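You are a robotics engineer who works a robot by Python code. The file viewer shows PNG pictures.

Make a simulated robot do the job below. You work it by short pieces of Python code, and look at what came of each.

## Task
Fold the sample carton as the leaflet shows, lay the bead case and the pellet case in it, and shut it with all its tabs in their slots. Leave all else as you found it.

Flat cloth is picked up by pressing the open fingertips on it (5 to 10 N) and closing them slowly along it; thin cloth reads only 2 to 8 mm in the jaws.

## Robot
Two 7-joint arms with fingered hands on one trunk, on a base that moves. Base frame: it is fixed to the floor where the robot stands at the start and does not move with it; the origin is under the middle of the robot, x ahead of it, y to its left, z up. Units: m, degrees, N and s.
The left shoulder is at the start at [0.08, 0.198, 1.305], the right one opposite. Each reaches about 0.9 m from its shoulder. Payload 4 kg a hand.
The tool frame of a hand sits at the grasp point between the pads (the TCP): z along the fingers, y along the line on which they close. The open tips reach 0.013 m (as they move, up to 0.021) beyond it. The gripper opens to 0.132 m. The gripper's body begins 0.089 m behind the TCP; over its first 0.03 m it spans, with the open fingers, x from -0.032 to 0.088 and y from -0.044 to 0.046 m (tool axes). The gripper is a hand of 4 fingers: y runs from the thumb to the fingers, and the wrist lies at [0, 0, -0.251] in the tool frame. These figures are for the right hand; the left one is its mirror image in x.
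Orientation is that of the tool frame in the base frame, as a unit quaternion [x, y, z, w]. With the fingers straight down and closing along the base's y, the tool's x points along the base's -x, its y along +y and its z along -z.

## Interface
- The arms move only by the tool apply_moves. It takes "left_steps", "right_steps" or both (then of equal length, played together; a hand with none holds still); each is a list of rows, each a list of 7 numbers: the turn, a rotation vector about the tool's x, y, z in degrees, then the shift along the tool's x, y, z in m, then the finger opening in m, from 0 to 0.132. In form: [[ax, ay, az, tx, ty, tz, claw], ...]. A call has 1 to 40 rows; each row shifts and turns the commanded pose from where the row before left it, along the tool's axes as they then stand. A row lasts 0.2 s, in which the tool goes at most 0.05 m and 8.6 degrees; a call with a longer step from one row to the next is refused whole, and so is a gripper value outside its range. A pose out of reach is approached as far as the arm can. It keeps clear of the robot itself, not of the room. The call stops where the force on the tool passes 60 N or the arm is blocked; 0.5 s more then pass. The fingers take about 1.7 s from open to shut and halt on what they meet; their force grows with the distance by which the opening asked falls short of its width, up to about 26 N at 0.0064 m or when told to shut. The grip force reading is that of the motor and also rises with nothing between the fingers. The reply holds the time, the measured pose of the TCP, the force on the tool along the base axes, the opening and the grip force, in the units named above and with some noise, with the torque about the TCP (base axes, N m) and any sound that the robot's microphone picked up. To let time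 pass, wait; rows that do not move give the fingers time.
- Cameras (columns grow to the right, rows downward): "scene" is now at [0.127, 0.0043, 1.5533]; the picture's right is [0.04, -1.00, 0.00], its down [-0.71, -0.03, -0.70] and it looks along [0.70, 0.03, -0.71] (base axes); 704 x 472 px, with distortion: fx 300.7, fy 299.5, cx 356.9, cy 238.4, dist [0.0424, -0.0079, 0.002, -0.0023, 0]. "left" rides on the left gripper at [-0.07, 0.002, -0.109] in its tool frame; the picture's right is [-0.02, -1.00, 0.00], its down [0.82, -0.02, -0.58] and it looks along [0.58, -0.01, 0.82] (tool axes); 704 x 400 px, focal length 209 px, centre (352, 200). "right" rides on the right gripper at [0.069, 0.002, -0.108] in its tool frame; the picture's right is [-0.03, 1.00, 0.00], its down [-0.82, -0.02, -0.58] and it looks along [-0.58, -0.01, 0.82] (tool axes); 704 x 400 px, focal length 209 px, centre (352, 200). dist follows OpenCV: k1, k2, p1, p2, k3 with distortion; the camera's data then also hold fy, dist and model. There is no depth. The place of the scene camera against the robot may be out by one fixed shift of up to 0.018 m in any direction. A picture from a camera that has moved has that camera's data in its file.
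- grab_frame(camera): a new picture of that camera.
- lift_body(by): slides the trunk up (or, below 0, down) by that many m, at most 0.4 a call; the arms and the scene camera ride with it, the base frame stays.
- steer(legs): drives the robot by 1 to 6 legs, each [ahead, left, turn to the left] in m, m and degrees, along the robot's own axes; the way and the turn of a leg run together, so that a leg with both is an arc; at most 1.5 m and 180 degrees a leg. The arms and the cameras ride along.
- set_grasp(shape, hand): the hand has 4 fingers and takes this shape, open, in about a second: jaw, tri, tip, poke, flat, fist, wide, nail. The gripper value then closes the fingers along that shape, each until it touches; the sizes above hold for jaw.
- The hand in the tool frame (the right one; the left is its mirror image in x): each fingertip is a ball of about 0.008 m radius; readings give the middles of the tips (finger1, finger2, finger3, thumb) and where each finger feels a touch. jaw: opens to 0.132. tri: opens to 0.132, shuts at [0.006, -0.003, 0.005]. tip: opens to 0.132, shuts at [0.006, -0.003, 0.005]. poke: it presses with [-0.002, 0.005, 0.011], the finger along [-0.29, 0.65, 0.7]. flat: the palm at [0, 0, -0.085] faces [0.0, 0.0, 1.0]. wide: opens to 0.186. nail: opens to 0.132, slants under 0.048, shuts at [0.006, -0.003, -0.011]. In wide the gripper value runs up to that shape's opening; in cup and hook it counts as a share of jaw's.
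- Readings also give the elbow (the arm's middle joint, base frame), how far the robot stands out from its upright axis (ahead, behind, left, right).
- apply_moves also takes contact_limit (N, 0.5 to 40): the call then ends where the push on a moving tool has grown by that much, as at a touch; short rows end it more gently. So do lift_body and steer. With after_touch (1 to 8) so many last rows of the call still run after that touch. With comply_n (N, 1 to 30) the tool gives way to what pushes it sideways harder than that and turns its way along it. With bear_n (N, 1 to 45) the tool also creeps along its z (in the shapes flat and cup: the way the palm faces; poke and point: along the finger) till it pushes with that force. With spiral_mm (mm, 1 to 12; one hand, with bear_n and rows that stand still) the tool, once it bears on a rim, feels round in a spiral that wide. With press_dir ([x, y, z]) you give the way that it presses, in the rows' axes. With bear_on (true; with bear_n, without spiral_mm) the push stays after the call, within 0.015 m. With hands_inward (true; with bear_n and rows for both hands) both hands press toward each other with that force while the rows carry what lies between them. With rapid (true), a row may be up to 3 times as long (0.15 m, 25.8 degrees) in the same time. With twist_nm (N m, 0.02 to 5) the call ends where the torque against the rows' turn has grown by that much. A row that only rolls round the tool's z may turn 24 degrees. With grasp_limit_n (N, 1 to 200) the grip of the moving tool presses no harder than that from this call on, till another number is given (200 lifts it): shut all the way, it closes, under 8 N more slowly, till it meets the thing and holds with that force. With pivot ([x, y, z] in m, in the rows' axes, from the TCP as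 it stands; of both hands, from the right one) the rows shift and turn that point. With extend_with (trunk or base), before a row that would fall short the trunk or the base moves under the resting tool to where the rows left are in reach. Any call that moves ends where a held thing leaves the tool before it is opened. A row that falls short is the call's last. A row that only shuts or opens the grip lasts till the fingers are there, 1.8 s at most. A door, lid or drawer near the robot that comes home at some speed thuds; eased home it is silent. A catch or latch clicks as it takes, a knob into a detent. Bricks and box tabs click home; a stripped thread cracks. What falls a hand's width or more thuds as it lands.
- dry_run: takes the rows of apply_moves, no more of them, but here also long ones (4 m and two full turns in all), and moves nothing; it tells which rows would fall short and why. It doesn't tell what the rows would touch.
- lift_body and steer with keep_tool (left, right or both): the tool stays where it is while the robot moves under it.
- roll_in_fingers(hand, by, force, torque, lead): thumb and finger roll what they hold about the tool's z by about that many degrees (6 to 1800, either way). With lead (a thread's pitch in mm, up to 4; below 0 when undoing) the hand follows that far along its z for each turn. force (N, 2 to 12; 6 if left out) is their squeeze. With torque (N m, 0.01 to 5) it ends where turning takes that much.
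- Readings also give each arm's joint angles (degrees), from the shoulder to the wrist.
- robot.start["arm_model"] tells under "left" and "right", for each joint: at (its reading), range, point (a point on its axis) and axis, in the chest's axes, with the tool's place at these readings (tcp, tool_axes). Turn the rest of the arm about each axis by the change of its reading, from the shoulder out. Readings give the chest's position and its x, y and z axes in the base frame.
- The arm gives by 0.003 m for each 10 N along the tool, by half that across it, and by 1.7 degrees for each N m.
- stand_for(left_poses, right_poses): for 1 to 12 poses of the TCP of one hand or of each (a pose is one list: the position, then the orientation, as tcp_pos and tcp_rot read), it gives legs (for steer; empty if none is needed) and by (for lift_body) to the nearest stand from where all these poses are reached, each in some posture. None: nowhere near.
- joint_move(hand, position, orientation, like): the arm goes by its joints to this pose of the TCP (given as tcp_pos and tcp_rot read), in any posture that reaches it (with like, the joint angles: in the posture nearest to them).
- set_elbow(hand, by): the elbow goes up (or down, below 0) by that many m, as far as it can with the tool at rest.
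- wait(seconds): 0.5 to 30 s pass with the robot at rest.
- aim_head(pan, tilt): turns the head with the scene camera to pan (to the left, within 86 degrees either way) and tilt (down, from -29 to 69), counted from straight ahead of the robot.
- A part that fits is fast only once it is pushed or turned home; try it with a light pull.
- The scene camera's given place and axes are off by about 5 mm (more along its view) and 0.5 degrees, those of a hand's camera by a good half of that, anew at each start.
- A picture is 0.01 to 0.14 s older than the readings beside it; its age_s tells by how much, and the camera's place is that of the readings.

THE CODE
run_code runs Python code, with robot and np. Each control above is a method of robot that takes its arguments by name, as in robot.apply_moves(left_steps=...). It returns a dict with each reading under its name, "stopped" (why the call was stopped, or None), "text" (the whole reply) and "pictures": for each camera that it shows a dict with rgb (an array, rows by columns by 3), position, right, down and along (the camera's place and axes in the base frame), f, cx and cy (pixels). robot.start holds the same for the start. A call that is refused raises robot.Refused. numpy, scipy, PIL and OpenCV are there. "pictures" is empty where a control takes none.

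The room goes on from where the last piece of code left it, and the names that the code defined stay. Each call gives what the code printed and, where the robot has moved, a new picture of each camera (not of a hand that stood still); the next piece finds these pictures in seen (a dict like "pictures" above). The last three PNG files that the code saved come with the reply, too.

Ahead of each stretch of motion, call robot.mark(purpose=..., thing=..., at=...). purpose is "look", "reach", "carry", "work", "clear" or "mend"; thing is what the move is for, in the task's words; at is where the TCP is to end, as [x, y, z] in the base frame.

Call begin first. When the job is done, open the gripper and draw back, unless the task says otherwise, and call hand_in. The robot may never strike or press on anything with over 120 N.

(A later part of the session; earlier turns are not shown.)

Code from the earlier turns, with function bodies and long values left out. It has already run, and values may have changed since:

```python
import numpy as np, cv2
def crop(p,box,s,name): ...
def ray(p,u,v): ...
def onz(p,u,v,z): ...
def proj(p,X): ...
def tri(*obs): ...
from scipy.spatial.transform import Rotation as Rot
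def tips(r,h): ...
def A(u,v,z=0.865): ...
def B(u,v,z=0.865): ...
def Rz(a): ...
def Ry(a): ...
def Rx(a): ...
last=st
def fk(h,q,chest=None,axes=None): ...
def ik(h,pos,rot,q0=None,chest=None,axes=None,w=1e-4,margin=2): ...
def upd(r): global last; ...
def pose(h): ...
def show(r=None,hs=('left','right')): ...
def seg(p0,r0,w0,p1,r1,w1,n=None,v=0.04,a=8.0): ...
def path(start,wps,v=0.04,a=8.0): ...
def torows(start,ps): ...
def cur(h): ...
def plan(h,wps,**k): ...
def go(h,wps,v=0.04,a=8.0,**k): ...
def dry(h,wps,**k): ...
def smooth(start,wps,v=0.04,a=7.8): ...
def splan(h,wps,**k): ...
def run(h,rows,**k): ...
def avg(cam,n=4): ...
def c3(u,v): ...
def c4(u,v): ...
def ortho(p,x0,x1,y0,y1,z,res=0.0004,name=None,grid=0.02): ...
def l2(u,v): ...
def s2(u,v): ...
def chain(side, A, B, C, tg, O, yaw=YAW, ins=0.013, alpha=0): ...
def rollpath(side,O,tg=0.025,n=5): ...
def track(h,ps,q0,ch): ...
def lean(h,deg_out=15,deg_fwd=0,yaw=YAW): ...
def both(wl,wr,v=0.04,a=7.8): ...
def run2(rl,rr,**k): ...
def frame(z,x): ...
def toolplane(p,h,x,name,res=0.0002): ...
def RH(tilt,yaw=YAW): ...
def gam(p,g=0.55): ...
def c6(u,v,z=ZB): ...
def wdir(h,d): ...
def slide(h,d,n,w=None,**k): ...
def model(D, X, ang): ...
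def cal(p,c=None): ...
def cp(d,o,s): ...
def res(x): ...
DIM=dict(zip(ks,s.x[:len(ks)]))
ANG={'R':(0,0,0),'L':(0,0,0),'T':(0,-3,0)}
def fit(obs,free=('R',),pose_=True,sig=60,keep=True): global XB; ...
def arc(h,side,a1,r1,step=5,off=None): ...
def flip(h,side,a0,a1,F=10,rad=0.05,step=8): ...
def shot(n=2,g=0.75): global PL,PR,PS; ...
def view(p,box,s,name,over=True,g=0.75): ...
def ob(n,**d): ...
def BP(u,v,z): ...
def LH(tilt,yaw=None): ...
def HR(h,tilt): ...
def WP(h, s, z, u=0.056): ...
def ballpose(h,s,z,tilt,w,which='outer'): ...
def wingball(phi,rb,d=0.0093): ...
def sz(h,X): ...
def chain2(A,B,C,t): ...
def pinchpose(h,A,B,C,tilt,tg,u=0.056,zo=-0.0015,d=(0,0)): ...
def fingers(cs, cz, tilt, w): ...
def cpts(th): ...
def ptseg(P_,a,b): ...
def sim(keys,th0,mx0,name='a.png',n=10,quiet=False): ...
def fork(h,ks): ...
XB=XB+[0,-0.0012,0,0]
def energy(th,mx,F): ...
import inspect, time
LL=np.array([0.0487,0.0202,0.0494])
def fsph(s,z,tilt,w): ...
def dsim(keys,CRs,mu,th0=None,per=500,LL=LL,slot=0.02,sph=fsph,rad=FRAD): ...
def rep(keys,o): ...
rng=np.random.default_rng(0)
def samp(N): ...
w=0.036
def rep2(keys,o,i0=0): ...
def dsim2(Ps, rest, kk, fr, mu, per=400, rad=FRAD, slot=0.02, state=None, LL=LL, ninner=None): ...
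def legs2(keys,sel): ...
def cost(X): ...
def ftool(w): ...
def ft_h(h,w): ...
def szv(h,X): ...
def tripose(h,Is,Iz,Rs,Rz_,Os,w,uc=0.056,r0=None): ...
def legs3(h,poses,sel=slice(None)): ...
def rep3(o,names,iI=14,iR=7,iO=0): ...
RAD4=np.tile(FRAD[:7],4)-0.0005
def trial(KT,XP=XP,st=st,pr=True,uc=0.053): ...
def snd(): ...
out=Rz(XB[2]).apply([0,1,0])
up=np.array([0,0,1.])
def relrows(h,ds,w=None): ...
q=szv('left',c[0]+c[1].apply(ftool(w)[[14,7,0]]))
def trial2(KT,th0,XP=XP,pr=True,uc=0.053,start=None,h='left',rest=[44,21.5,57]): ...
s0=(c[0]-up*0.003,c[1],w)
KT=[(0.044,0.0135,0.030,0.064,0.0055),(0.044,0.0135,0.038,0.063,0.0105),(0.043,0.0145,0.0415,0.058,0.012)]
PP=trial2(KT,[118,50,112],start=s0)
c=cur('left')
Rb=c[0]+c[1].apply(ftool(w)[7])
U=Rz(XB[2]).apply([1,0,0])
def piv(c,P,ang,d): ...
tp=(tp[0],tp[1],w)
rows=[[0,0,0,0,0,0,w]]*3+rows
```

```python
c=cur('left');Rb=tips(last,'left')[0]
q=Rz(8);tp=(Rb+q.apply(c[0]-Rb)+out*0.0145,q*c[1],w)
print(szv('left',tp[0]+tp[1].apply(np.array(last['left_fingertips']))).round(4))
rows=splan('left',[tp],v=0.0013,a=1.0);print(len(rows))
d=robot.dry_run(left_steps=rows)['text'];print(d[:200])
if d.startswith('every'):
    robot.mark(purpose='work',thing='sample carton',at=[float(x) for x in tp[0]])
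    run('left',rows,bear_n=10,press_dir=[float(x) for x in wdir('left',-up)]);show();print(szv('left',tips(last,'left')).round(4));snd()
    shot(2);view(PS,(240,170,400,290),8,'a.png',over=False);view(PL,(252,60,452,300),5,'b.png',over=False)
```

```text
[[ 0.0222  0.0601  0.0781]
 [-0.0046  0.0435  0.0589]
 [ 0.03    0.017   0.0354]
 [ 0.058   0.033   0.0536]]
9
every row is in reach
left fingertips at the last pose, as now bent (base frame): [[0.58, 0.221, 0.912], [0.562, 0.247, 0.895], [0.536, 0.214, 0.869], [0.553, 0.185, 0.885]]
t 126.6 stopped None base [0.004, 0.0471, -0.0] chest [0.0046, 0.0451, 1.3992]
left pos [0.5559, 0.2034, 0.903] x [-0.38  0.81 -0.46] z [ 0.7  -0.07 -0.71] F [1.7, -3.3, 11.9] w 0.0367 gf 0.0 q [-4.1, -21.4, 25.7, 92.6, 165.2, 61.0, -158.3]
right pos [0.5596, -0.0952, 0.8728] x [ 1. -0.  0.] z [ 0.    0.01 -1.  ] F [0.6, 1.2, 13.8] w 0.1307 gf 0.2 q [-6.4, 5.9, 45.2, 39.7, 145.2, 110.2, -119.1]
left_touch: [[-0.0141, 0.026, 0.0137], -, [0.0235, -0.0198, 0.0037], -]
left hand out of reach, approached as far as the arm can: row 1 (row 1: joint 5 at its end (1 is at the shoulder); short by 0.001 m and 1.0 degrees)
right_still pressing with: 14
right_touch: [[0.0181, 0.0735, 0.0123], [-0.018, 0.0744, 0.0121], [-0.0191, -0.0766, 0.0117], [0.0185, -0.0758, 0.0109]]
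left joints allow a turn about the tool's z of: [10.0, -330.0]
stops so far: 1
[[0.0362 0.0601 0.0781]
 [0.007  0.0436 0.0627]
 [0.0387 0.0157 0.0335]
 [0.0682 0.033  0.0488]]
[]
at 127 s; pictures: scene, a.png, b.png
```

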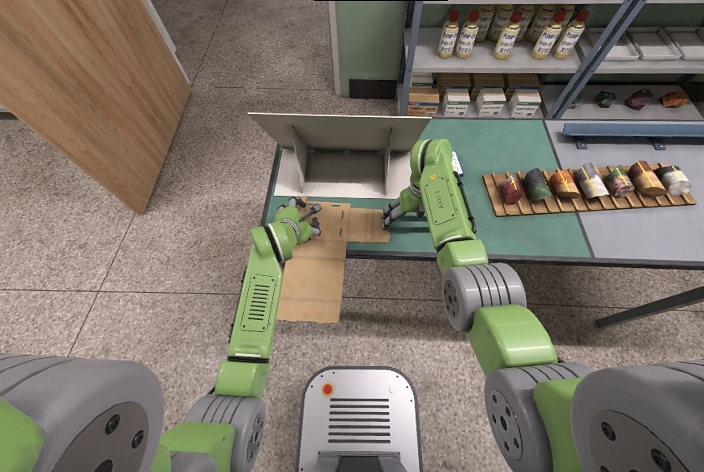

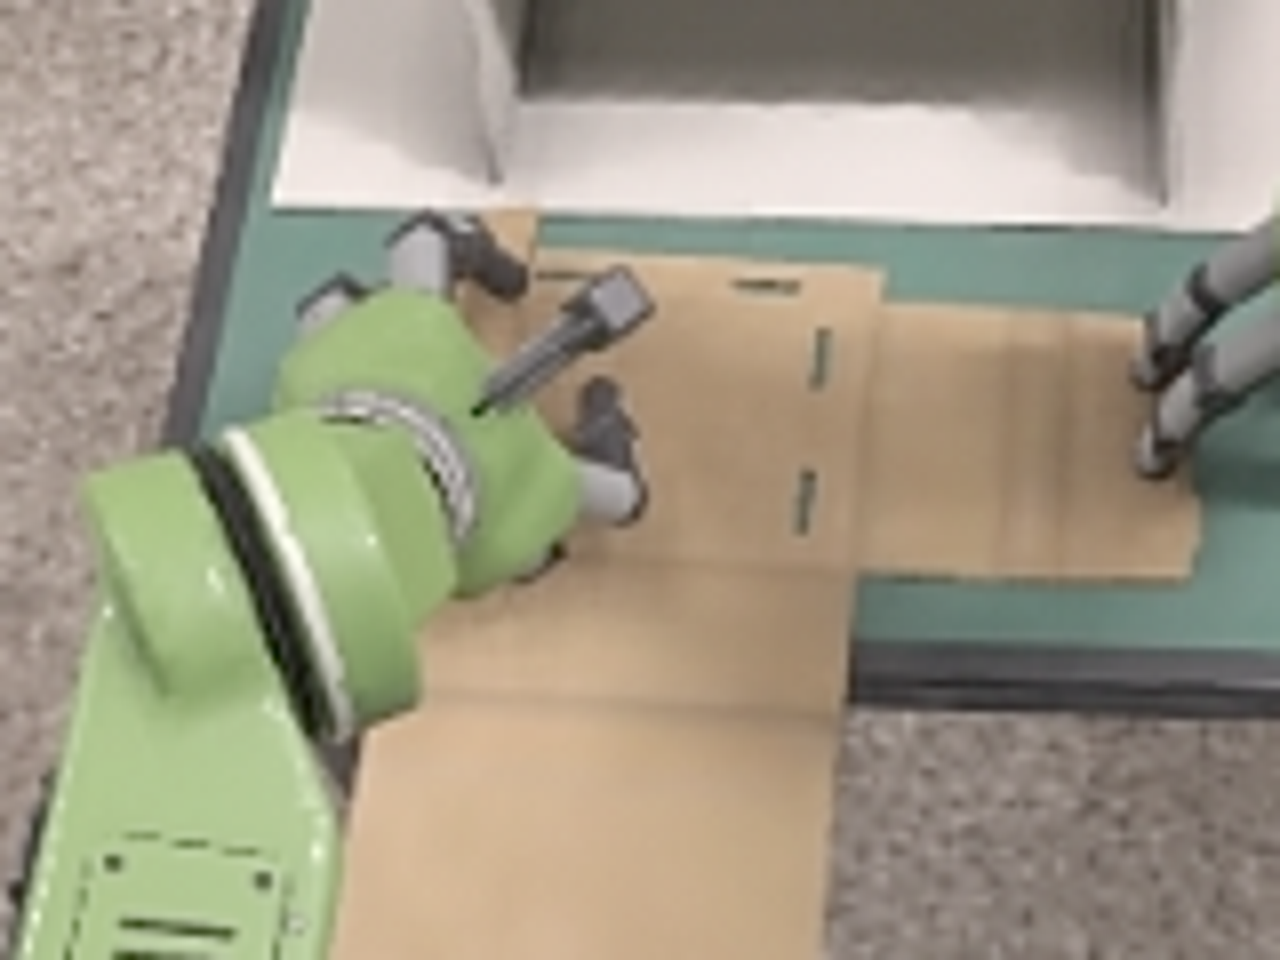

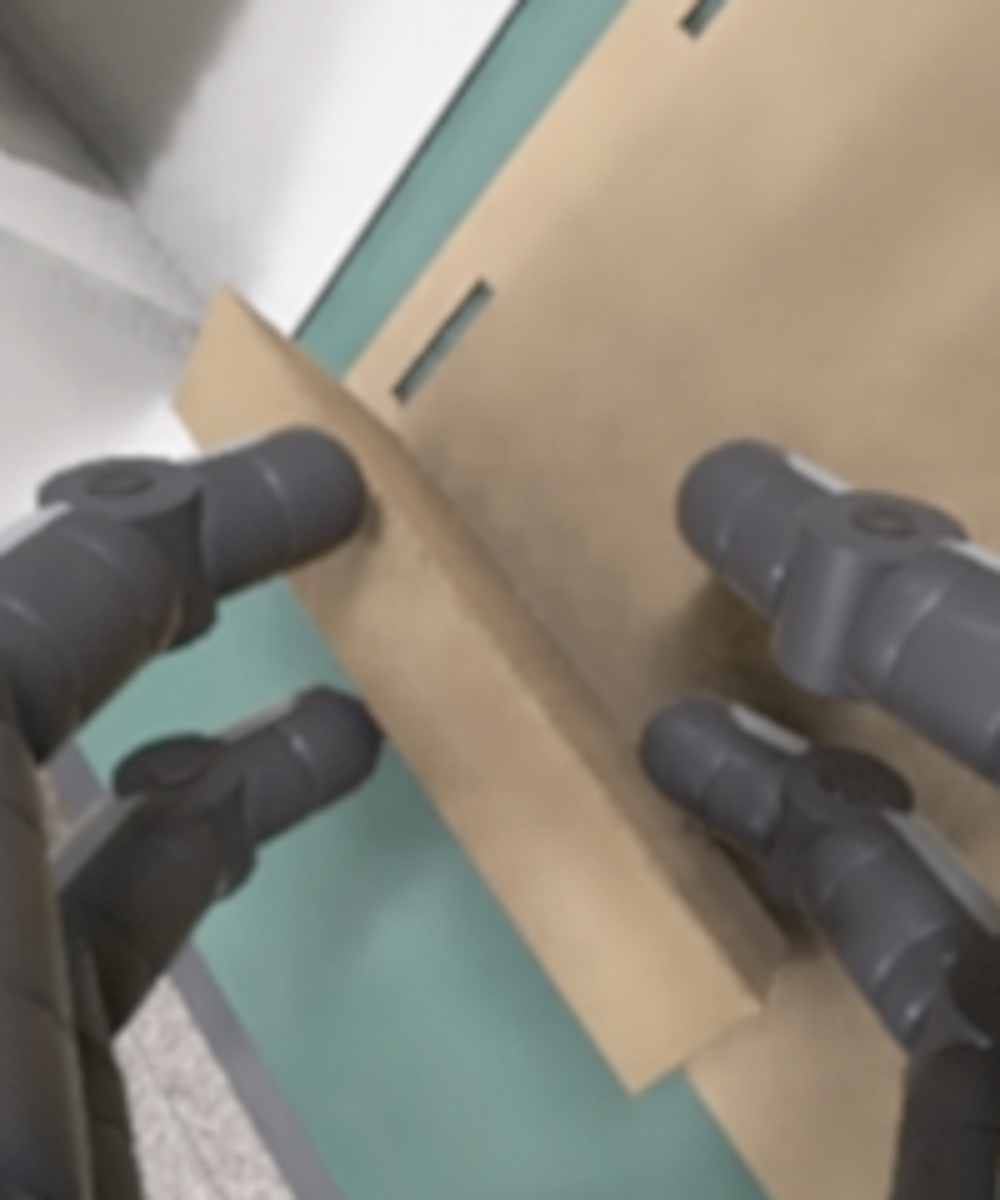

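```python
robot.mark(purpose='work',thing='sample carton',at=[float(x) for x in tp[0]])
run('left',rows);show();print(szv('left',tips(last,'left')).round(4));snd()
shot(2);view(PS,(240,170,400,290),8,'a.png',over=False);view(PL,(252,60,452,300),5,'b.png',over=False)
```

```text
t 128.9 stopped None base [0.004, 0.0471, -0.0] chest [0.0048, 0.0452, 1.3992]
left pos [0.553, 0.214, 0.8979] x [-0.49  0.74 -0.46] z [ 0.7   0.02 -0.72] F [-3.7, -4.3, 7.4] w 0.0358 gf 0.0 q [-6.3, -20.3, 23.7, 93.5, 156.7, 62.1, -145.9]
right pos [0.5597, -0.0952, 0.873] x [ 1. -0.  0.] z [ 0.    0.01 -1.  ] F [1.7, 1.4, 13.3] w 0.131 gf 0.0 q [-6.4, 6.0, 45.3, 39.6, 145.1, 110.3, -119.2]
left_touch: [[-0.0158, 0.0232, 0.014], -, [0.0216, -0.0245, 0.0076], -]
right_still pressing with: 14
right_touch: [[0.0178, 0.074, 0.0127], [-0.018, 0.0742, 0.012], [-0.0187, -0.0755, 0.0113], [0.0179, -0.0737, 0.0106]]
left joints allow a turn about the tool's z of: [20.0, -320.0]
stops so far: 1
[[ 0.0226  0.0544  0.0734]
 [-0.0047  0.038   0.055 ]
 [ 0.0319  0.0102  0.0318]
 [ 0.0581  0.0283  0.0497]]
[]
at 129 s; pictures: scene, left, a.png, b.png
```

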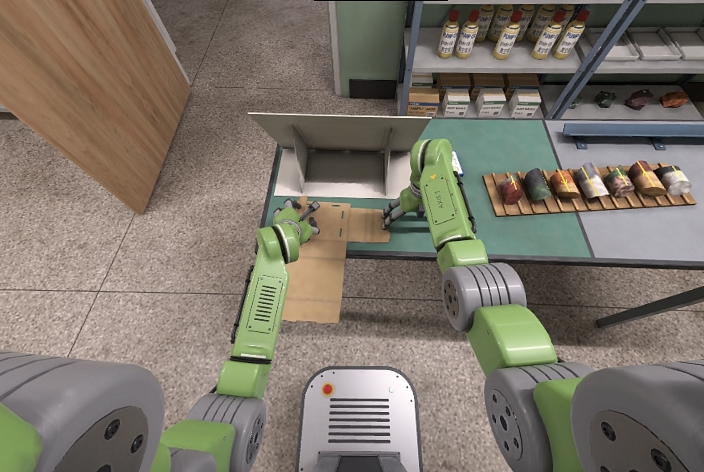

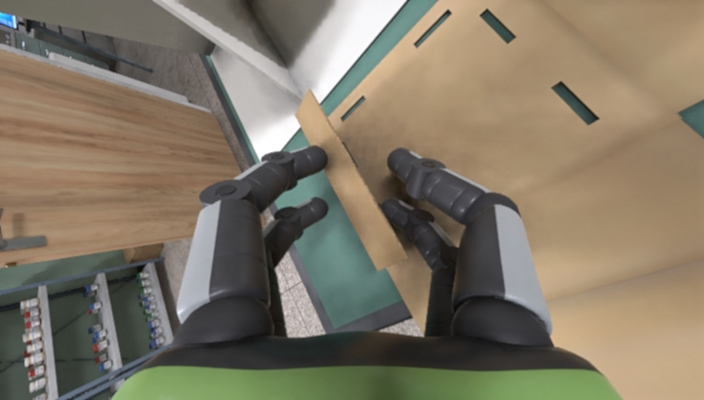

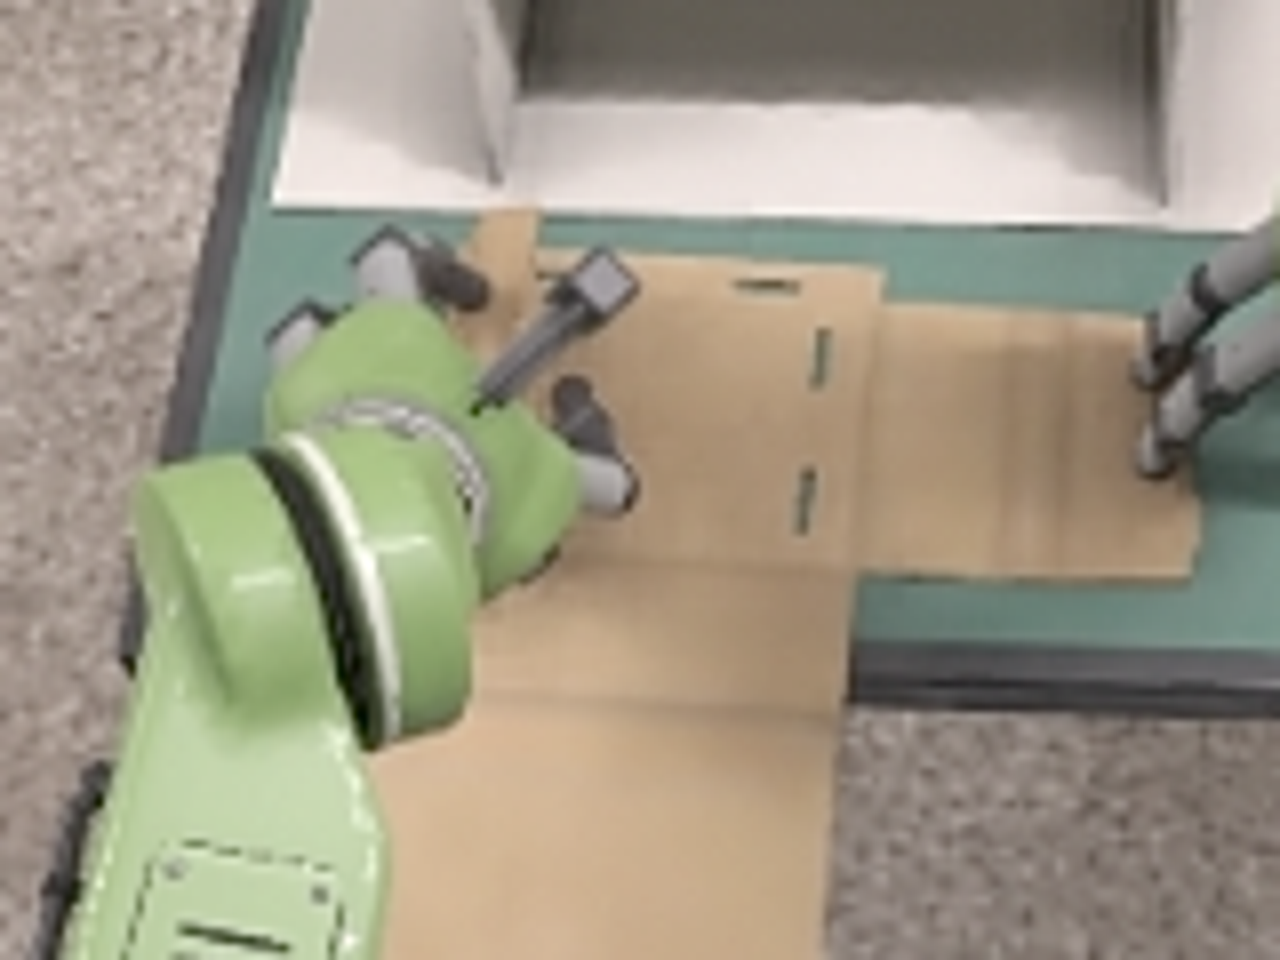

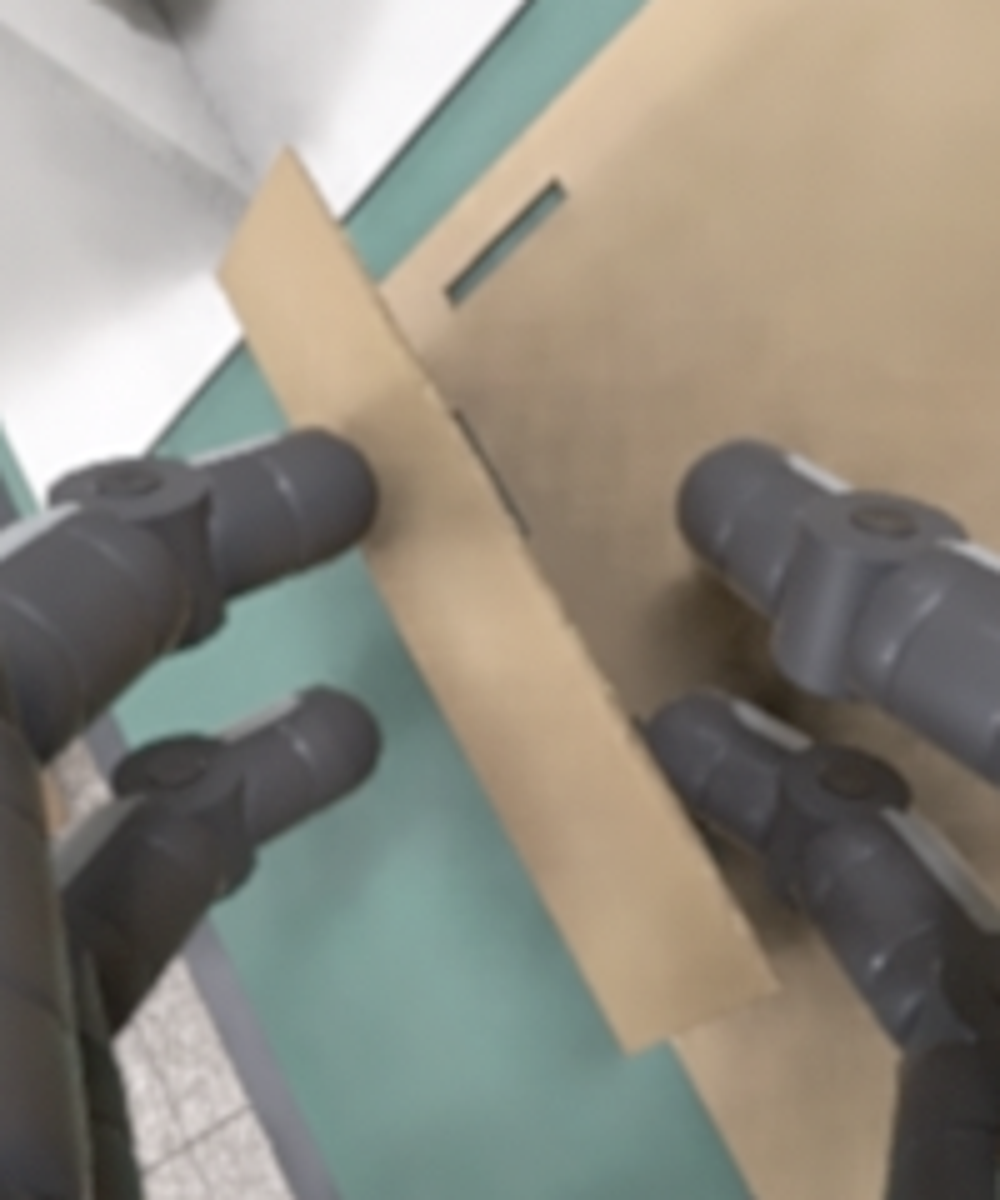

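```python
view(PL,(0,0,704,400),2,'c.png',over=False)
o1=ob('b',LBf=(217,273),LCf=(289,146),LCn=(780,991),LBn=(627,1056),LF0=(450,297),LF1=(562,187))
o3=ob('a',bNR=(858,571),bFR=(882,269),LBf=(482,210),LCf=(540,209))
o4=ob('c',RS3=(967,21),RS2=(1025,83),RS1=(1112,168),RS0=(1191,243),bNR=(1358,227),RF1=(833,92),RF0=(900,22))
X_,an=fit([o1,o3,o4],free=('L',))
m=model(DIM,XB,ANG);print({k:sz('left',m[k]).round(4) for k in ['LBf','LCf','LT3']});print(szv('left',tips(last,'left')).round(4))
view(PL,(252,60,452,300),5,'b.png');view(PL,(320,110,400,220),10,'d.png',over=False,g=0.8)
print(last['text'][:600])
```

```text
pose [ 0.4995  0.0861 -3.5446  0.8622] {'L': array([114.,  57., 110.])} rms 0.69
{'LBf': array([0.0198, 0.0452, 0.1126]), 'LCf': array([0.0398, 0.0483, 0.1126]), 'LT3': array([ 0.0304, -0.0002,  0.0965])}
[[ 0.0228  0.0544  0.0702]
 [-0.0042  0.038   0.0514]
 [ 0.0326  0.0102  0.0286]
 [ 0.0586  0.0283  0.0469]]
t: 128.9
left_tcp_pos: [0.553, 0.214, 0.8979]
left_tcp_rot: [0.371, 0.849, 0.159, 0.341]
left_ft_force: [-3.7, -4.3, 7.4]
left_wrist_torque: [-0.03, -0.21, -0.02]
left_grip_width: 0.0358
left_grasp_force: 0.0
left_shape: jaw
left_fingertips: [[-0.0184, 0.0243, 0.0045], [0.0183, 0.0258, 0.0048], [0.0173, -0.0256, 0.0067], [-0.0192, -0.0257, 0.0049]]
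left_touch: [[-0.0158, 0.0232, 0.014], -, [0.0216, -0.0245, 0.0076], -]
left_joint angles: [-6.3, -20.3, 23.7, 93.5, 156.7, 62.1, -145.9]
left_elbow: [0.0742, 0.2455, 1.0741]
right_tcp_pos: [0.5597, -0.0952, 0.873]
right_tcp_rot: [1.0, -0.002, 0.002
at 129 s; pictures: c.png, b.png, d.png
```

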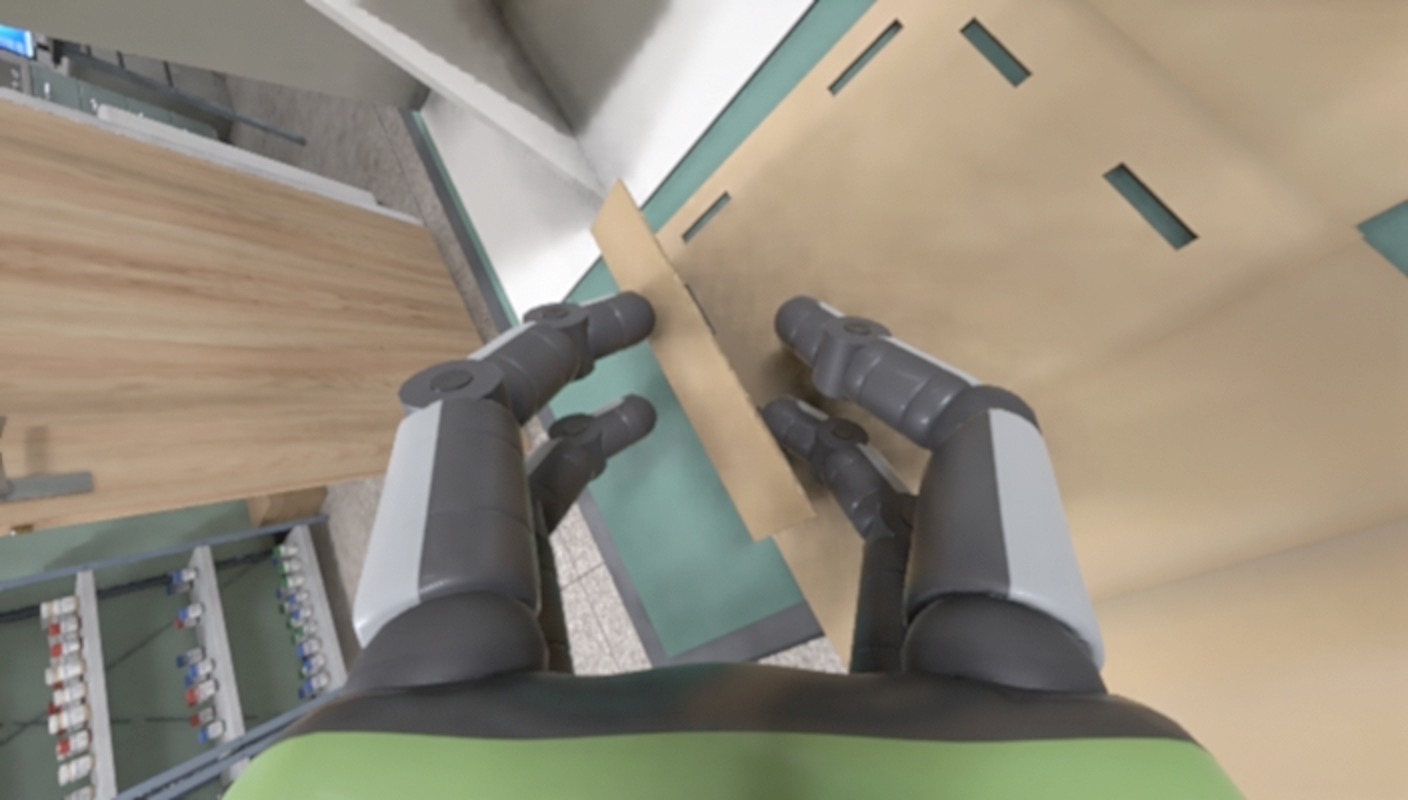

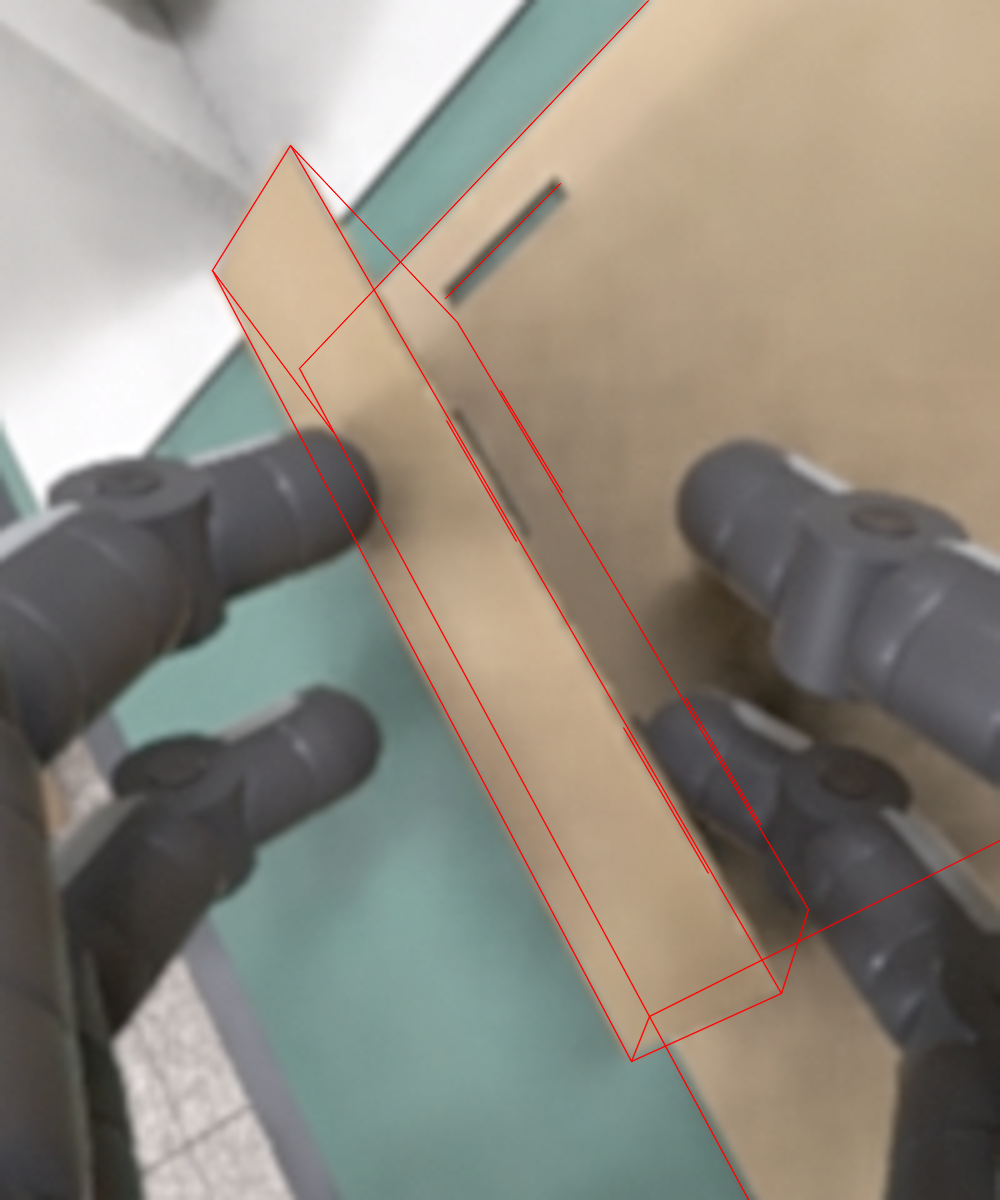

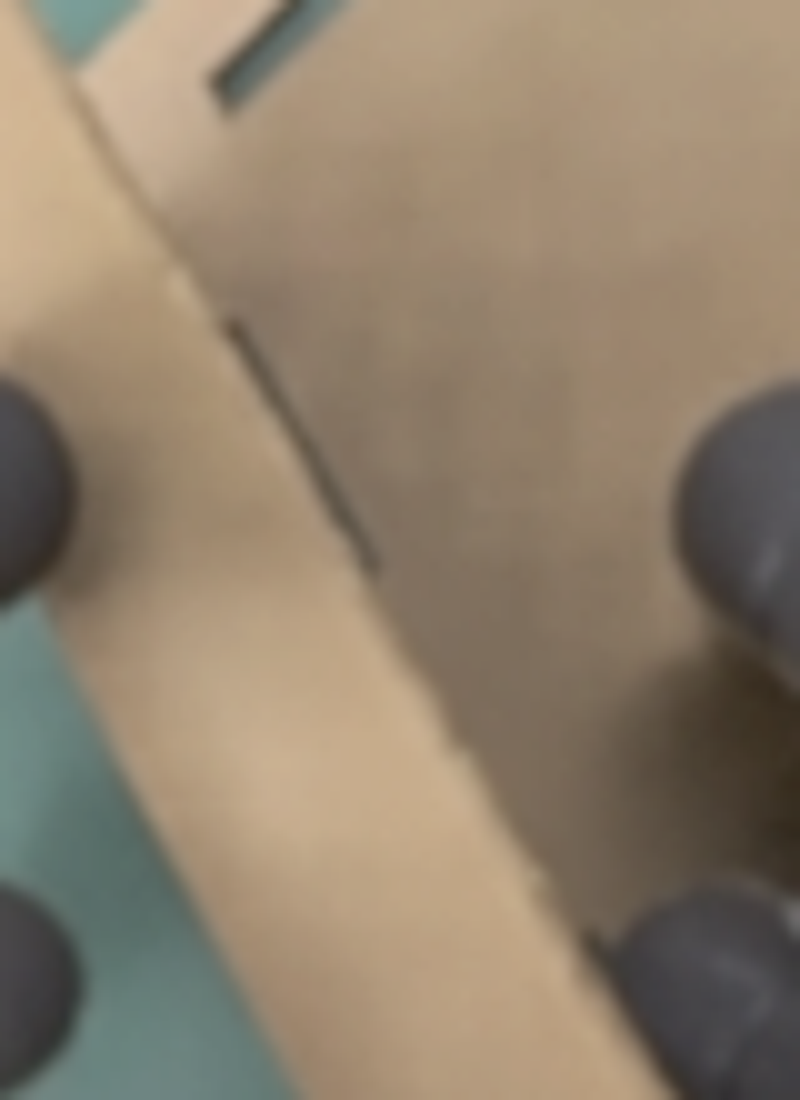

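```python
XB[:3]=[0.4995,0.0858,-3.4]
XQ=np.array([[kA,kB,0.05,0.004,0.03,0.035,mu] for kA in(0.02,0.035) for kB in(0.1,0.15) for mu in(0.2,0.35)])
c=cur('left');s0=(c[0],c[1],w);print(szv('left',c[0]+c[1].apply(ftool(w)[[14,7,0]])).round(4))
KT=[(0.034,0.0115,0.032,0.062,0.004),(0.035,0.012,0.042,0.063,0.011),(0.0355,0.016,0.044,0.058,0.011),(0.0355,0.0115,0.043,0.052,0.010),(0.033,0.011,0.034,0.052,0.003),(0.030,0.011,0.025,0.052,-0.004)]
PP=trial2(KT,[114,57,124],XP=XQ,start=s0,rest=[44,24,62],uc=0.051)
print(robot.dry_run(left_steps=splan('left',PP[1:],v=0.01,a=5))['text'])
```

```text
[[ 0.0323  0.0109  0.0271]
 [ 0.0212  0.0547  0.0714]
 [-0.0043  0.0381  0.0521]]
bad 0.0355 0.016 0.044 0.058 [-0.1 -0.  -0.4  0.   0.6  0.   0.  -0.   0. ]
bad 0.0355 0.0115 0.043 0.052 [-0.2 -0.  -0.5  0.   0.7  0.   0.   0.  -0. ]
bad 0.033 0.011 0.034 0.052 [-0.2  0.  -0.5 -0.   0.7  0.  -0.  -0.  -0. ]
bad 0.03 0.011 0.025 0.052 [-0.3  0.  -0.5 -0.   0.7  0.  -0.  -0.  -0. ]
[0.553 0.214 0.898] wrist [0.378 0.21  1.078] [[0.021, 0.055, 0.071], [-0.004, 0.038, 0.052], [0.032, 0.011, 0.027], [0.058, 0.028, 0.046]]
[0.554 0.207 0.901] wrist [0.358 0.156 1.049] [[0.032, 0.062, 0.07], [0.004, 0.049, 0.051], [0.034, 0.012, 0.032], [0.062, 0.024, 0.051]]
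[0.553 0.201 0.902] wrist [0.348 0.16  1.04 ] [[0.042, 0.063, 0.069], [0.011, 0.053, 0.054], [0.035, 0.012, 0.033], [0.066, 0.022, 0.048]]
[0.554 0.201 0.902] wrist [0.386 0.211 1.089] [[0.044, 0.058, 0.074], [0.012, 0.047, 0.062], [0.035, 0.016, 0.028], [0.067, 0.027, 0.04]]
[0.554 0.202 0.897] wrist [0.393 0.212 1.089] [[0.042, 0.052, 0.075], [0.011, 0.041, 0.062], [0.035, 0.011, 0.027], [0.067, 0.022, 0.04]]
[0.555 0.208 0.897] wrist [0.392 0.217 1.088] [[0.034, 0.052, 0.075], [0.004, 0.039, 0.06], [0.033, 0.011, 0.027], [0.063, 0.024, 0.042]]
[0.555 0.214 0.897] wrist [0.392 0.223 1.087] [[0.025, 0.052, 0.075], [-0.003, 0.037, 0.058], [0.03, 0.011, 0.027], [0.058, 0.026, 0.044]]
(0.034, 0.0115, 0.032, 0.062, 0.004) A 105..109 B  50.. 57 C 117..123 t  41.. 41 tip  24.. 24   4..  5 FI   1..  2 FR   1..  1 FO   0..  0 oth   0..  0
(0.035, 0.012, 0.042, 0.063, 0.011) A 109..110 B  46.. 56 C 118..125 t  38.. 41 tip  25.. 26   3..  6 FI   2..  2 FR   0..  0 FO   2..  2 oth   0..  0
(0.0355, 0.016, 0.044, 0.058, 0.011) A 112..113 B  16.. 47 C 128..146 t  35.. 44 tip  23.. 27   5.. 12 FI   1..  3 FR   0..  4 FO   8.. 11 oth   5..  7
(0.0355, 0.0115, 0.043, 0.052, 0.01) A 111..113 B  15.. 63 C 114..147 t  35.. 49 tip  22.. 27   1.. 12 FI   0..  2 FR   0.. 13 FO   9.. 12 oth   6..  7
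(0.033, 0.011, 0.034, 0.052, 0.003) A 104..107 B  16.. 78 C 102..146 t  33.. 54 tip  19.. 26  -2.. 15 FI   1..  1 FR   0.. 10 FO   2..  8 oth   3..  7
(0.03, 0.011, 0.025, 0.052, -0.004) A  92..104 B  13.. 79 C 103..141 t  35.. 61 tip  18.. 28  -1.. 22 FI   0..  3 FR   1.. 12 FO   0.. 12 oth   0.. 14
every row is in reach
left fingertips at the last pose, as now bent (base frame): [[0.583, 0.216, 0.909], [0.568, 0.245, 0.895], [0.536, 0.214, 0.868], [0.551, 0.185, 0.884]]
at 129 s; pictures: scene
```

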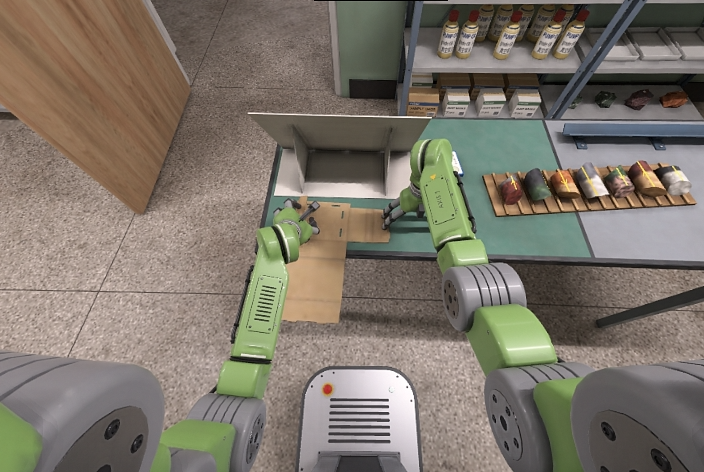

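```python
def triframe(k,w,uc=0.053):
    # k: (...,5) I_s,I_z,R_s,R_z,rho -> I, ex (near->far), ey (inner->outer), eup in (s,z,u)
    D=w+0.016;L=np.hypot(D,0.036);dp=k[...,2:4]-k[...,0:2];du=np.sqrt(np.maximum(L*L-(dp**2).sum(-1),1e-6));d=np.concatenate([dp,du[...,None]],-1);d/=np.linalg.norm(d,axis=-1,keepdims=True)
    n0=np.array([-1.,0,0])+d*d[...,:1];n0/=np.linalg.norm(n0,axis=-1,keepdims=True);n1=np.cross(d,n0);n1*=np.sign(n1[...,1:2])
    r=np.radians(k[...,4:5]);n=np.cos(r)*n0+np.sin(r)*n1;eu=np.cos(r)*n1-np.sin(r)*n0
    ey=(D*d+0.036*n)/L;ex=(0.036*d-D*n)/L;I=np.concatenate([k[...,0:2],(uc-du/2)[...,None]],-1)
    return I,ex,ey,eu
SEL=[14,15,16,7,8,9,0,1,2,21]
def trisph(k,w):
    I,ex,ey,eu=triframe(k,w);T=ftool(w)[SEL]-ftool(w)[14]
    return (I[...,None,:]-T[:,:1]*ex[...,None,:]+T[:,1:2]*ey[...,None,:]-T[:,2:]*eu[...,None,:])[...,:2]
def tripose2(h,k,w,uc=0.053):
    I,ex,ey,eu=triframe(np.array(k,float),w,uc);sg=1 if h=='left' else -1;f=lambda v:Rz(XB[2]).apply([v[2],-sg*v[0],v[1]])
    r=Rot.from_matrix(np.array([-sg*f(ex),f(ey),-f(eu)]).T);return WP(h,*I)-r.apply(ft_h(h,w)[14]),r,w
def bsim(PK,th0,rest,XP,per=300,rad=RAD4[SEL],slot=0.02):
    # PK: keys x N x S x 2
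    N=len(XP);kk,fr,mu=XP[:,:3],XP[:,3:6],XP[:,6];r0=np.radians(rest);th=np.radians(th0)*np.ones((N,3));hf=fr*0.5
    v=np.zeros((N,3));ft=np.zeros((N,len(rad),3));ff=np.zeros((N,3));K=2500.;out=[];Cp=None;m_=mu[:,None,None];cap=np.zeros(N,bool);In=np.array([90,60,30.])
    for P0,P1 in zip(PK,PK[1:]):
        dP=(P1-P0)/per;dx,dz=dP[...,0,None],dP[...,1,None];Fm=np.zeros(N)
        for s in range(per):
            px,pz=P0[...,0,None]+dx*(s+1),P0[...,1,None]+dz*(s+1)
            a=np.cumsum(th,1);Dx,Dz=-np.cos(a),np.sin(a);Cx=np.c_[np.zeros(N),np.cumsum(Dx*LL,1)];Cz=np.c_[np.zeros(N),np.cumsum(Dz*LL,1)]
            ex,ez=(Cx*0,Cz*0) if Cp is None else (Cx-Cp[0],Cz-Cp[1]);Cp=(Cx,Cz)
            rx,rz=px-Cx[:,None,:3],pz-Cz[:,None,:3];t=np.clip(rx*Dx[:,None]+rz*Dz[:,None],0,LL);nx,nz=t*Dx[:,None]-rx,t*Dz[:,None]-rz
            L=np.sqrt(nx*nx+nz*nz)+1e-9;Qx,Qz=px+nx,pz+nz;nx/=L;nz/=L;fn=K*np.maximum(rad[None,:,None]-L,0)*(L<=L.min(2,keepdims=True)+1e-7);fn/=np.maximum((fn>0).sum(2,keepdims=True),1);f_=t/LL
            ft=np.clip(ft+K*(-(dx-ex[:,None,:3]*(1-f_)-ex[:,None,1:]*f_)*nz+(dz-ez[:,None,:3]*(1-f_)-ez[:,None,1:]*f_)*nx),-m_*fn,m_*fn)
            Fx,Fz=fn*nx-ft*nz,fn*nz+ft*nx
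            ds=Cx[:,3]-slot;cap=(Cz[:,3]<0.0005)&(cap|(np.abs(ds)<0.0012))
            gn=K*np.maximum(np.where(cap|(np.abs(ds)<0.0012),-0.0015,0.001)-Cz[:,3],0);ff[:,2]=np.clip(ff[:,2]-K*ex[:,3],-0.4*gn,0.4*gn);gx=ff[:,2]-cap*K*(ds-np.clip(ds,-0.0008,0.0008))
            Sx,Sz,Ms=Fx.sum(1),Fz.sum(1),(Qz*Fx-Qx*Fz).sum(1);Sx[:,2]+=gx;Sz[:,2]+=gn;Ms[:,2]+=Cz[:,3]*gx-Cx[:,3]*gn
            Sx,Sz,Ms=[np.cumsum(x[:,::-1],1)[:,::-1] for x in(Sx,Sz,Ms)]
            hf=np.clip(hf+3*v,0,fr);v=v*0.92+(Ms-(Cz[:,:3]*Sx-Cx[:,:3]*Sz)-kk*(th-r0)-hf)/In;th=th+v
            if s%20==0: Fm=np.maximum(Fm,fn.sum(2).max(1))
        out.append(dict(th=np.degrees(th),tip=np.c_[Cx[:,3],Cz[:,3]],F=fn.sum(2),Fm=Fm,cap=cap.copy(),net=np.c_[Fx.sum((1,2)),Fz.sum((1,2))]))
    return out
def repb(o,ks):
    f=lambda x:'%3.0f..%3.0f'%(x.min(),x.max())
    for k,d in zip(ks,o): print(np.round(k*[1e3,1e3,1e3,1e3,1],1).tolist(),'A',f(d['th'][:,0]),'B',f(d['th'][:,1]),'C',f(d['th'][:,2]),'tip',f(d['tip'][:,0]*1e3),f(d['tip'][:,1]*1e3),'in %.2f'%d['cap'].mean(),'FI',f(d['F'][:,:3].sum(1)),'FR',f(d['F'][:,3:6].sum(1)),'FO',f(d['F'][:,6:9].sum(1)),'T',f(d['F'][:,9]),'net',f(d['net'][:,0]),f(d['net'][:,1]))
k0=np.array([0.0323,0.0109,0.0215,0.053,0.]);print(trisph(k0,w).round(3)[[0,3,6,9]])
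XQ=np.array([[kA,kB,kC,0.004,0.03,0.035,mu] for kA,kB,kC,mu in[(0.02,0.1,0.05,0.2),(0.035,0.15,0.04,0.2),(0.03,0.15,0.05,0.3),(0.02,0.12,0.04,0.3),(0.03,0.12,0.05,0.25),(0.03,0.13,0.04,0.35)]])
OFF=np.array([[0.0012,0.001],[-0.0012,-0.001],[0.0012,-0.001],[-0.0012,0.001],[0,0],[0,0]])
def evalp(KS,k0=k0,th0=[114,57,124],rest=[44,24,62],XQ=XQ,OFF=OFF,per=250):
    M,nk=KS.shape[:2];KK=np.concatenate([np.tile(k0,(M,1,1)),KS],1);P=trisph(KK,w)
    P=P[:,None]+OFF[None,:,None,None,:]*(np.arange(nk+1)>0)[None,None,:,None,None];P=P.reshape(M*len(XQ),nk+1,-1,2).transpose(1,0,2,3)
    o=bsim(P,th0,rest,np.tile(XQ,(M,1)),per=per);d=o[-1]
    c=np.minimum(np.hypot(np.maximum(np.abs(d['tip'][:,0]-0.02)-0.001,0),np.maximum(d['tip'][:,1]+0.001,0))*1e3,12)+2*(~d['cap'])+np.abs(d['th'][:,0]-91)*0.15
    c+=sum(np.maximum(x['Fm']-12,0)*0.3+np.maximum(np.abs(x['net'][:,0])-6,0)*0.3 for x in o)
    c=c.reshape(M,-1);return c.mean(1)*0.7+c.max(1)*0.3+np.abs(np.diff(KK[...,4],axis=1)).sum(1)*0.005,o
KLO=np.array([0.024,0.0105,0.005,0.048,3]);KHI=np.array([0.05,0.036,0.05,0.068,35])
mean=np.array([(0.036,0.014,0.030,0.063,12),(0.042,0.024,0.036,0.061,12),(0.042,0.024,0.037,0.053,12),(0.036,0.024,0.028,0.053,12),(0.029,0.024,0.018,0.053,12)]);sd=np.tile([0.003,0.004,0.003,0.002,7],(5,1))
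def cem(mean,sd,its,M=50,**k):
    for it in range(its):
        KS=np.clip(mean+sd*rng.normal(size=(M,)+mean.shape),KLO,KHI);KS[0]=mean;c,_=evalp(KS,**k);b=np.argsort(c)[:10]
        mean=KS[b].mean(0);sd=0.5*sd+0.5*KS[b].std(0)*1.1;print(it,c[0].round(2),c[b[[0,9]]].round(2),end=' | ')
    print();return mean,sd
t0=time.time();c,o=evalp(mean[None]);print(c);repb(o,mean);mean,sd=cem(mean,sd,8);print(time.time()-t0);c,o=evalp(mean[None]);print(c);repb(o,mean)
```

```text
[[ 0.032  0.011]
 [ 0.022  0.053]
 [-0.004  0.036]
 [ 0.058  0.028]]
[13.7088]
[36.0, 14.0, 30.0, 63.0, 12.0] A 105..110 B  46.. 52 C 117..125 tip  25.. 28   5..  7 in 0.00 FI   1..  1 FR   0..  1 FO   0..  1 T   0..  0 net  -1.. -0  -1.. -0
[42.0, 24.0, 36.0, 61.0, 12.0] A 108..114 B  44.. 50 C 111..124 tip  28.. 35   3..  5 in 0.00 FI   1..  2 FR   1..  2 FO   0..  1 T   0..  0 net  -1.. -0  -2.. -1
[42.0, 24.0, 37.0, 53.0, 12.0] A 113..119 B  50.. 58 C 108..125 tip  23.. 32  -1..  1 in 0.00 FI   3..  4 FR   5..  9 FO   0..  0 T   0..  0 net  -4.. -3  -8.. -3
[36.0, 24.0, 28.0, 53.0, 12.0] A 107..115 B  53.. 69 C 108..132 tip  16.. 24   0..  5 in 0.17 FI   3..  4 FR   6..  8 FO   0..  0 T   0..  0 net  -5.. -3  -7.. -5
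[29.0, 24.0, 18.0, 53.0, 12.0] A 100..112 B  47.. 79 C 108..143 tip  11.. 14   1.. 11 in 0.00 FI   2..  3 FR   5.. 12 FO   0..  0 T   0..  0 net  -6.. -2 -11.. -4
0 13.71 [ 9.49 12.83] | 1 11.67 [ 9.42 12.11] | 2 10.98 [ 8.42 10.61] | 3 9.06 [6.73 9.06] | 4 6.58 [5.25 7.26] | 5 5.56 [5.12 7.2 ] | 6 4.09 [1.96 6.83] | 7 4.25 [4.25 6.61] | 
31.62313222885132
[5.5553]
[36.7, 18.1, 28.3, 65.2, 12.0] A 103..107 B  44.. 49 C 116..125 tip  26.. 30   7..  8 in 0.00 FI   1..  1 FR   0..  1 FO   0..  1 T   0..  0 net  -1.. -0  -1.. -0
[48.0, 25.9, 35.5, 62.7, 8.3] A 110..113 B  41.. 44 C 107..112 tip  39.. 44   4..  6 in 0.00 FI   1..  1 FR   0..  1 FO   0..  1 T   0..  0 net  -1.. -0  -1.. -1
[40.4, 29.2, 38.0, 53.7, 6.0] A 110..114 B  58.. 63 C 108..119 tip  20.. 30  -0..  1 in 0.00 FI   5..  6 FR   7..  9 FO   0..  2 T   0..  0 net  -4.. -3  -7.. -4
[31.0, 26.4, 31.7, 50.0, 8.9] A 102..105 B  82.. 86 C  97..116 tip   4.. 18  -3..  4 in 0.50 FI   3.. 12 FR   7.. 11 FO   0..  4 T   0..  0 net -10.. -4 -11.. -6
[32.5, 23.1, 17.9, 54.4, 17.3] A  95..103 B  72.. 85 C  94..111 tip  14.. 21  -1..  2 in 0.50 FI   0..  3 FR   4..  9 FO   0..  0 T   0..  0 net  -4.. -1  -9.. -4
at 129 s; pictures: none, as the robot has not moved
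```

```python
src=inspect.getsource(bsim).replace("def bsim(PK,th0,rest,XP,per=300,","def bsim(PK,th0,rest,XP,per=300,bear=None,")
src=src.replace("    for P0,P1 in zip(PK,PK[1:]):","    zo=np.zeros(N);Fn_=np.zeros(N)\n    for il,(P0,P1) in enumerate(zip(PK,PK[1:])):")
src=src.replace("            px,pz=P0[...,0,None]+dx*(s+1),P0[...,1,None]+dz*(s+1)","            dzo=np.clip((-Fn_-bear[il])*6e-6,-4e-5,4e-5) if bear and bear[il] else np.zeros(N);zo=zo+dzo;dz=dP[...,1,None]+dzo[:,None,None]\n            px,pz=P0[...,0,None]+dx*(s+1),P0[...,1,None]+dP[...,1,None]*(s+1)+zo[:,None,None]")
src=src.replace("            ds=Cx","            Fn_=Fz.sum((1,2));ds=Cx").replace("cap=cap.copy(),","cap=cap.copy(),zo=zo.copy(),")
exec(src);BSRC=src
src=inspect.getsource(evalp).replace("per=250)","per=300,bear=None)").replace("per=per)","per=per,bear=bear)").replace("x['Fm']-12","x['Fm']-14").replace("[:,0])-6","[:,0])-8");exec(src)
BE=[0,0,12,12,12]
mean=np.array([(0.037,0.018,0.029,0.064,12),(0.047,0.029,0.036,0.062,10),(0.046,0.030,0.037,0.058,10),(0.038,0.030,0.030,0.058,10),(0.030,0.030,0.020,0.058,12)]);sd=np.tile([0.002,0.003,0.002,0.001,5],(5,1))
t0=time.time();c,o=evalp(mean[None],bear=BE);print(c);repb(o,mean);mean,sd=cem(mean,sd,9,bear=BE);print(time.time()-t0);c,o=evalp(mean[None],bear=BE);print(c);repb(o,mean);print([x['zo'].round(4) for x in o[2:]])
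```

```text
[7.2255]
[37.0, 18.0, 29.0, 64.0, 12.0] A 104..109 B  44.. 50 C 116..126 tip  26.. 30   6..  8 in 0.00 FI   1..  1 FR   0..  1 FO   0..  1 T   0..  0 net  -1.. -0  -1.. -0
[47.0, 29.0, 36.0, 62.0, 10.0] A 109..113 B  43.. 48 C 103..114 tip  37.. 45   3..  7 in 0.00 FI   1..  1 FR   1..  2 FO   0..  1 T   0..  0 net  -1.. -1  -2.. -1
[46.0, 30.0, 37.0, 58.0, 10.0] A 115..124 B  44.. 55 C 102..125 tip  27.. 40  -2.. -1 in 0.00 FI   3..  6 FR   8.. 12 FO   0..  0 T   0..  0 net  -7.. -3 -12.. -8
[38.0, 30.0, 30.0, 58.0, 10.0] A 106..136 B  29.. 70 C 100..151 tip  19.. 30  -1..  5 in 0.00 FI   3..  5 FR   6.. 13 FO   0..  0 T   0..  0 net  -7.. -1 -12.. -2
[30.0, 30.0, 20.0, 58.0, 12.0] A  94..140 B  30.. 87 C  92..150 tip  18.. 23  -2..  3 in 0.50 FI   2..  7 FR   5.. 14 FO   0..  2 T   0..  0 net  -8..  0 -13.. -3
0 7.23 [4.99 7.79] | 1 6.97 [6.2  6.97] | 2 5.94 [4.89 6.48] | 3 5.93 [4.89 6.2 ] | 4 5.55 [4.18 5.91] | 5 4.46 [4.17 5.01] | 6 4.41 [3.9  4.78] | 7 4.12 [3.94 4.51] | 8 3.97 [3.95 4.31] | 
42.96936774253845
[3.978]
[35.5, 22.7, 28.6, 63.9, 6.8] A 102..108 B  45.. 52 C 117..127 tip  23.. 28   6..  8 in 0.00 FI   1..  2 FR   1..  1 FO   0..  0 T   0..  0 net  -1.. -0  -1.. -0
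[49.3, 31.5, 37.3, 61.9, 9.1] A 109..113 B  43.. 47 C  99..109 tip  42.. 49   4..  9 in 0.00 FI   1..  1 FR   0..  2 FO   0..  1 T   0..  0 net  -1.. -1  -2.. -1
[45.0, 29.4, 38.2, 56.4, 14.3] A 113..119 B  52.. 60 C  98..115 tip  30.. 41  -2.. -2 in 0.00 FI   5..  9 FR  11.. 12 FO   0..  1 T   0..  0 net  -7.. -6 -13..-11
[38.1, 25.7, 31.3, 58.1, 17.6] A 105..136 B  41.. 72 C  98..141 tip  18.. 31  -2..  2 in 0.00 FI   3..  6 FR   4.. 10 FO   0..  2 T   0..  0 net  -6.. -1 -11.. -1
[29.2, 24.3, 21.0, 58.1, 19.6] A  96..139 B  39.. 89 C  93..139 tip  18.. 21  -2.. -1 in 1.00 FI   1..  5 FR   2.. 12 FO   0..  0 T   0..  0 net  -7..  0 -12.. -1
[array([-0.0058, -0.0061, -0.0043, -0.006 , -0.005 , -0.005 ]), array([-0.0062, -0.0169, -0.0039, -0.0062, -0.0051, -0.0048]), array([-0.0074, -0.0289, -0.0049, -0.0076, -0.0064, -0.0062])]
at 129 s; pictures: none, as the robot has not moved
```

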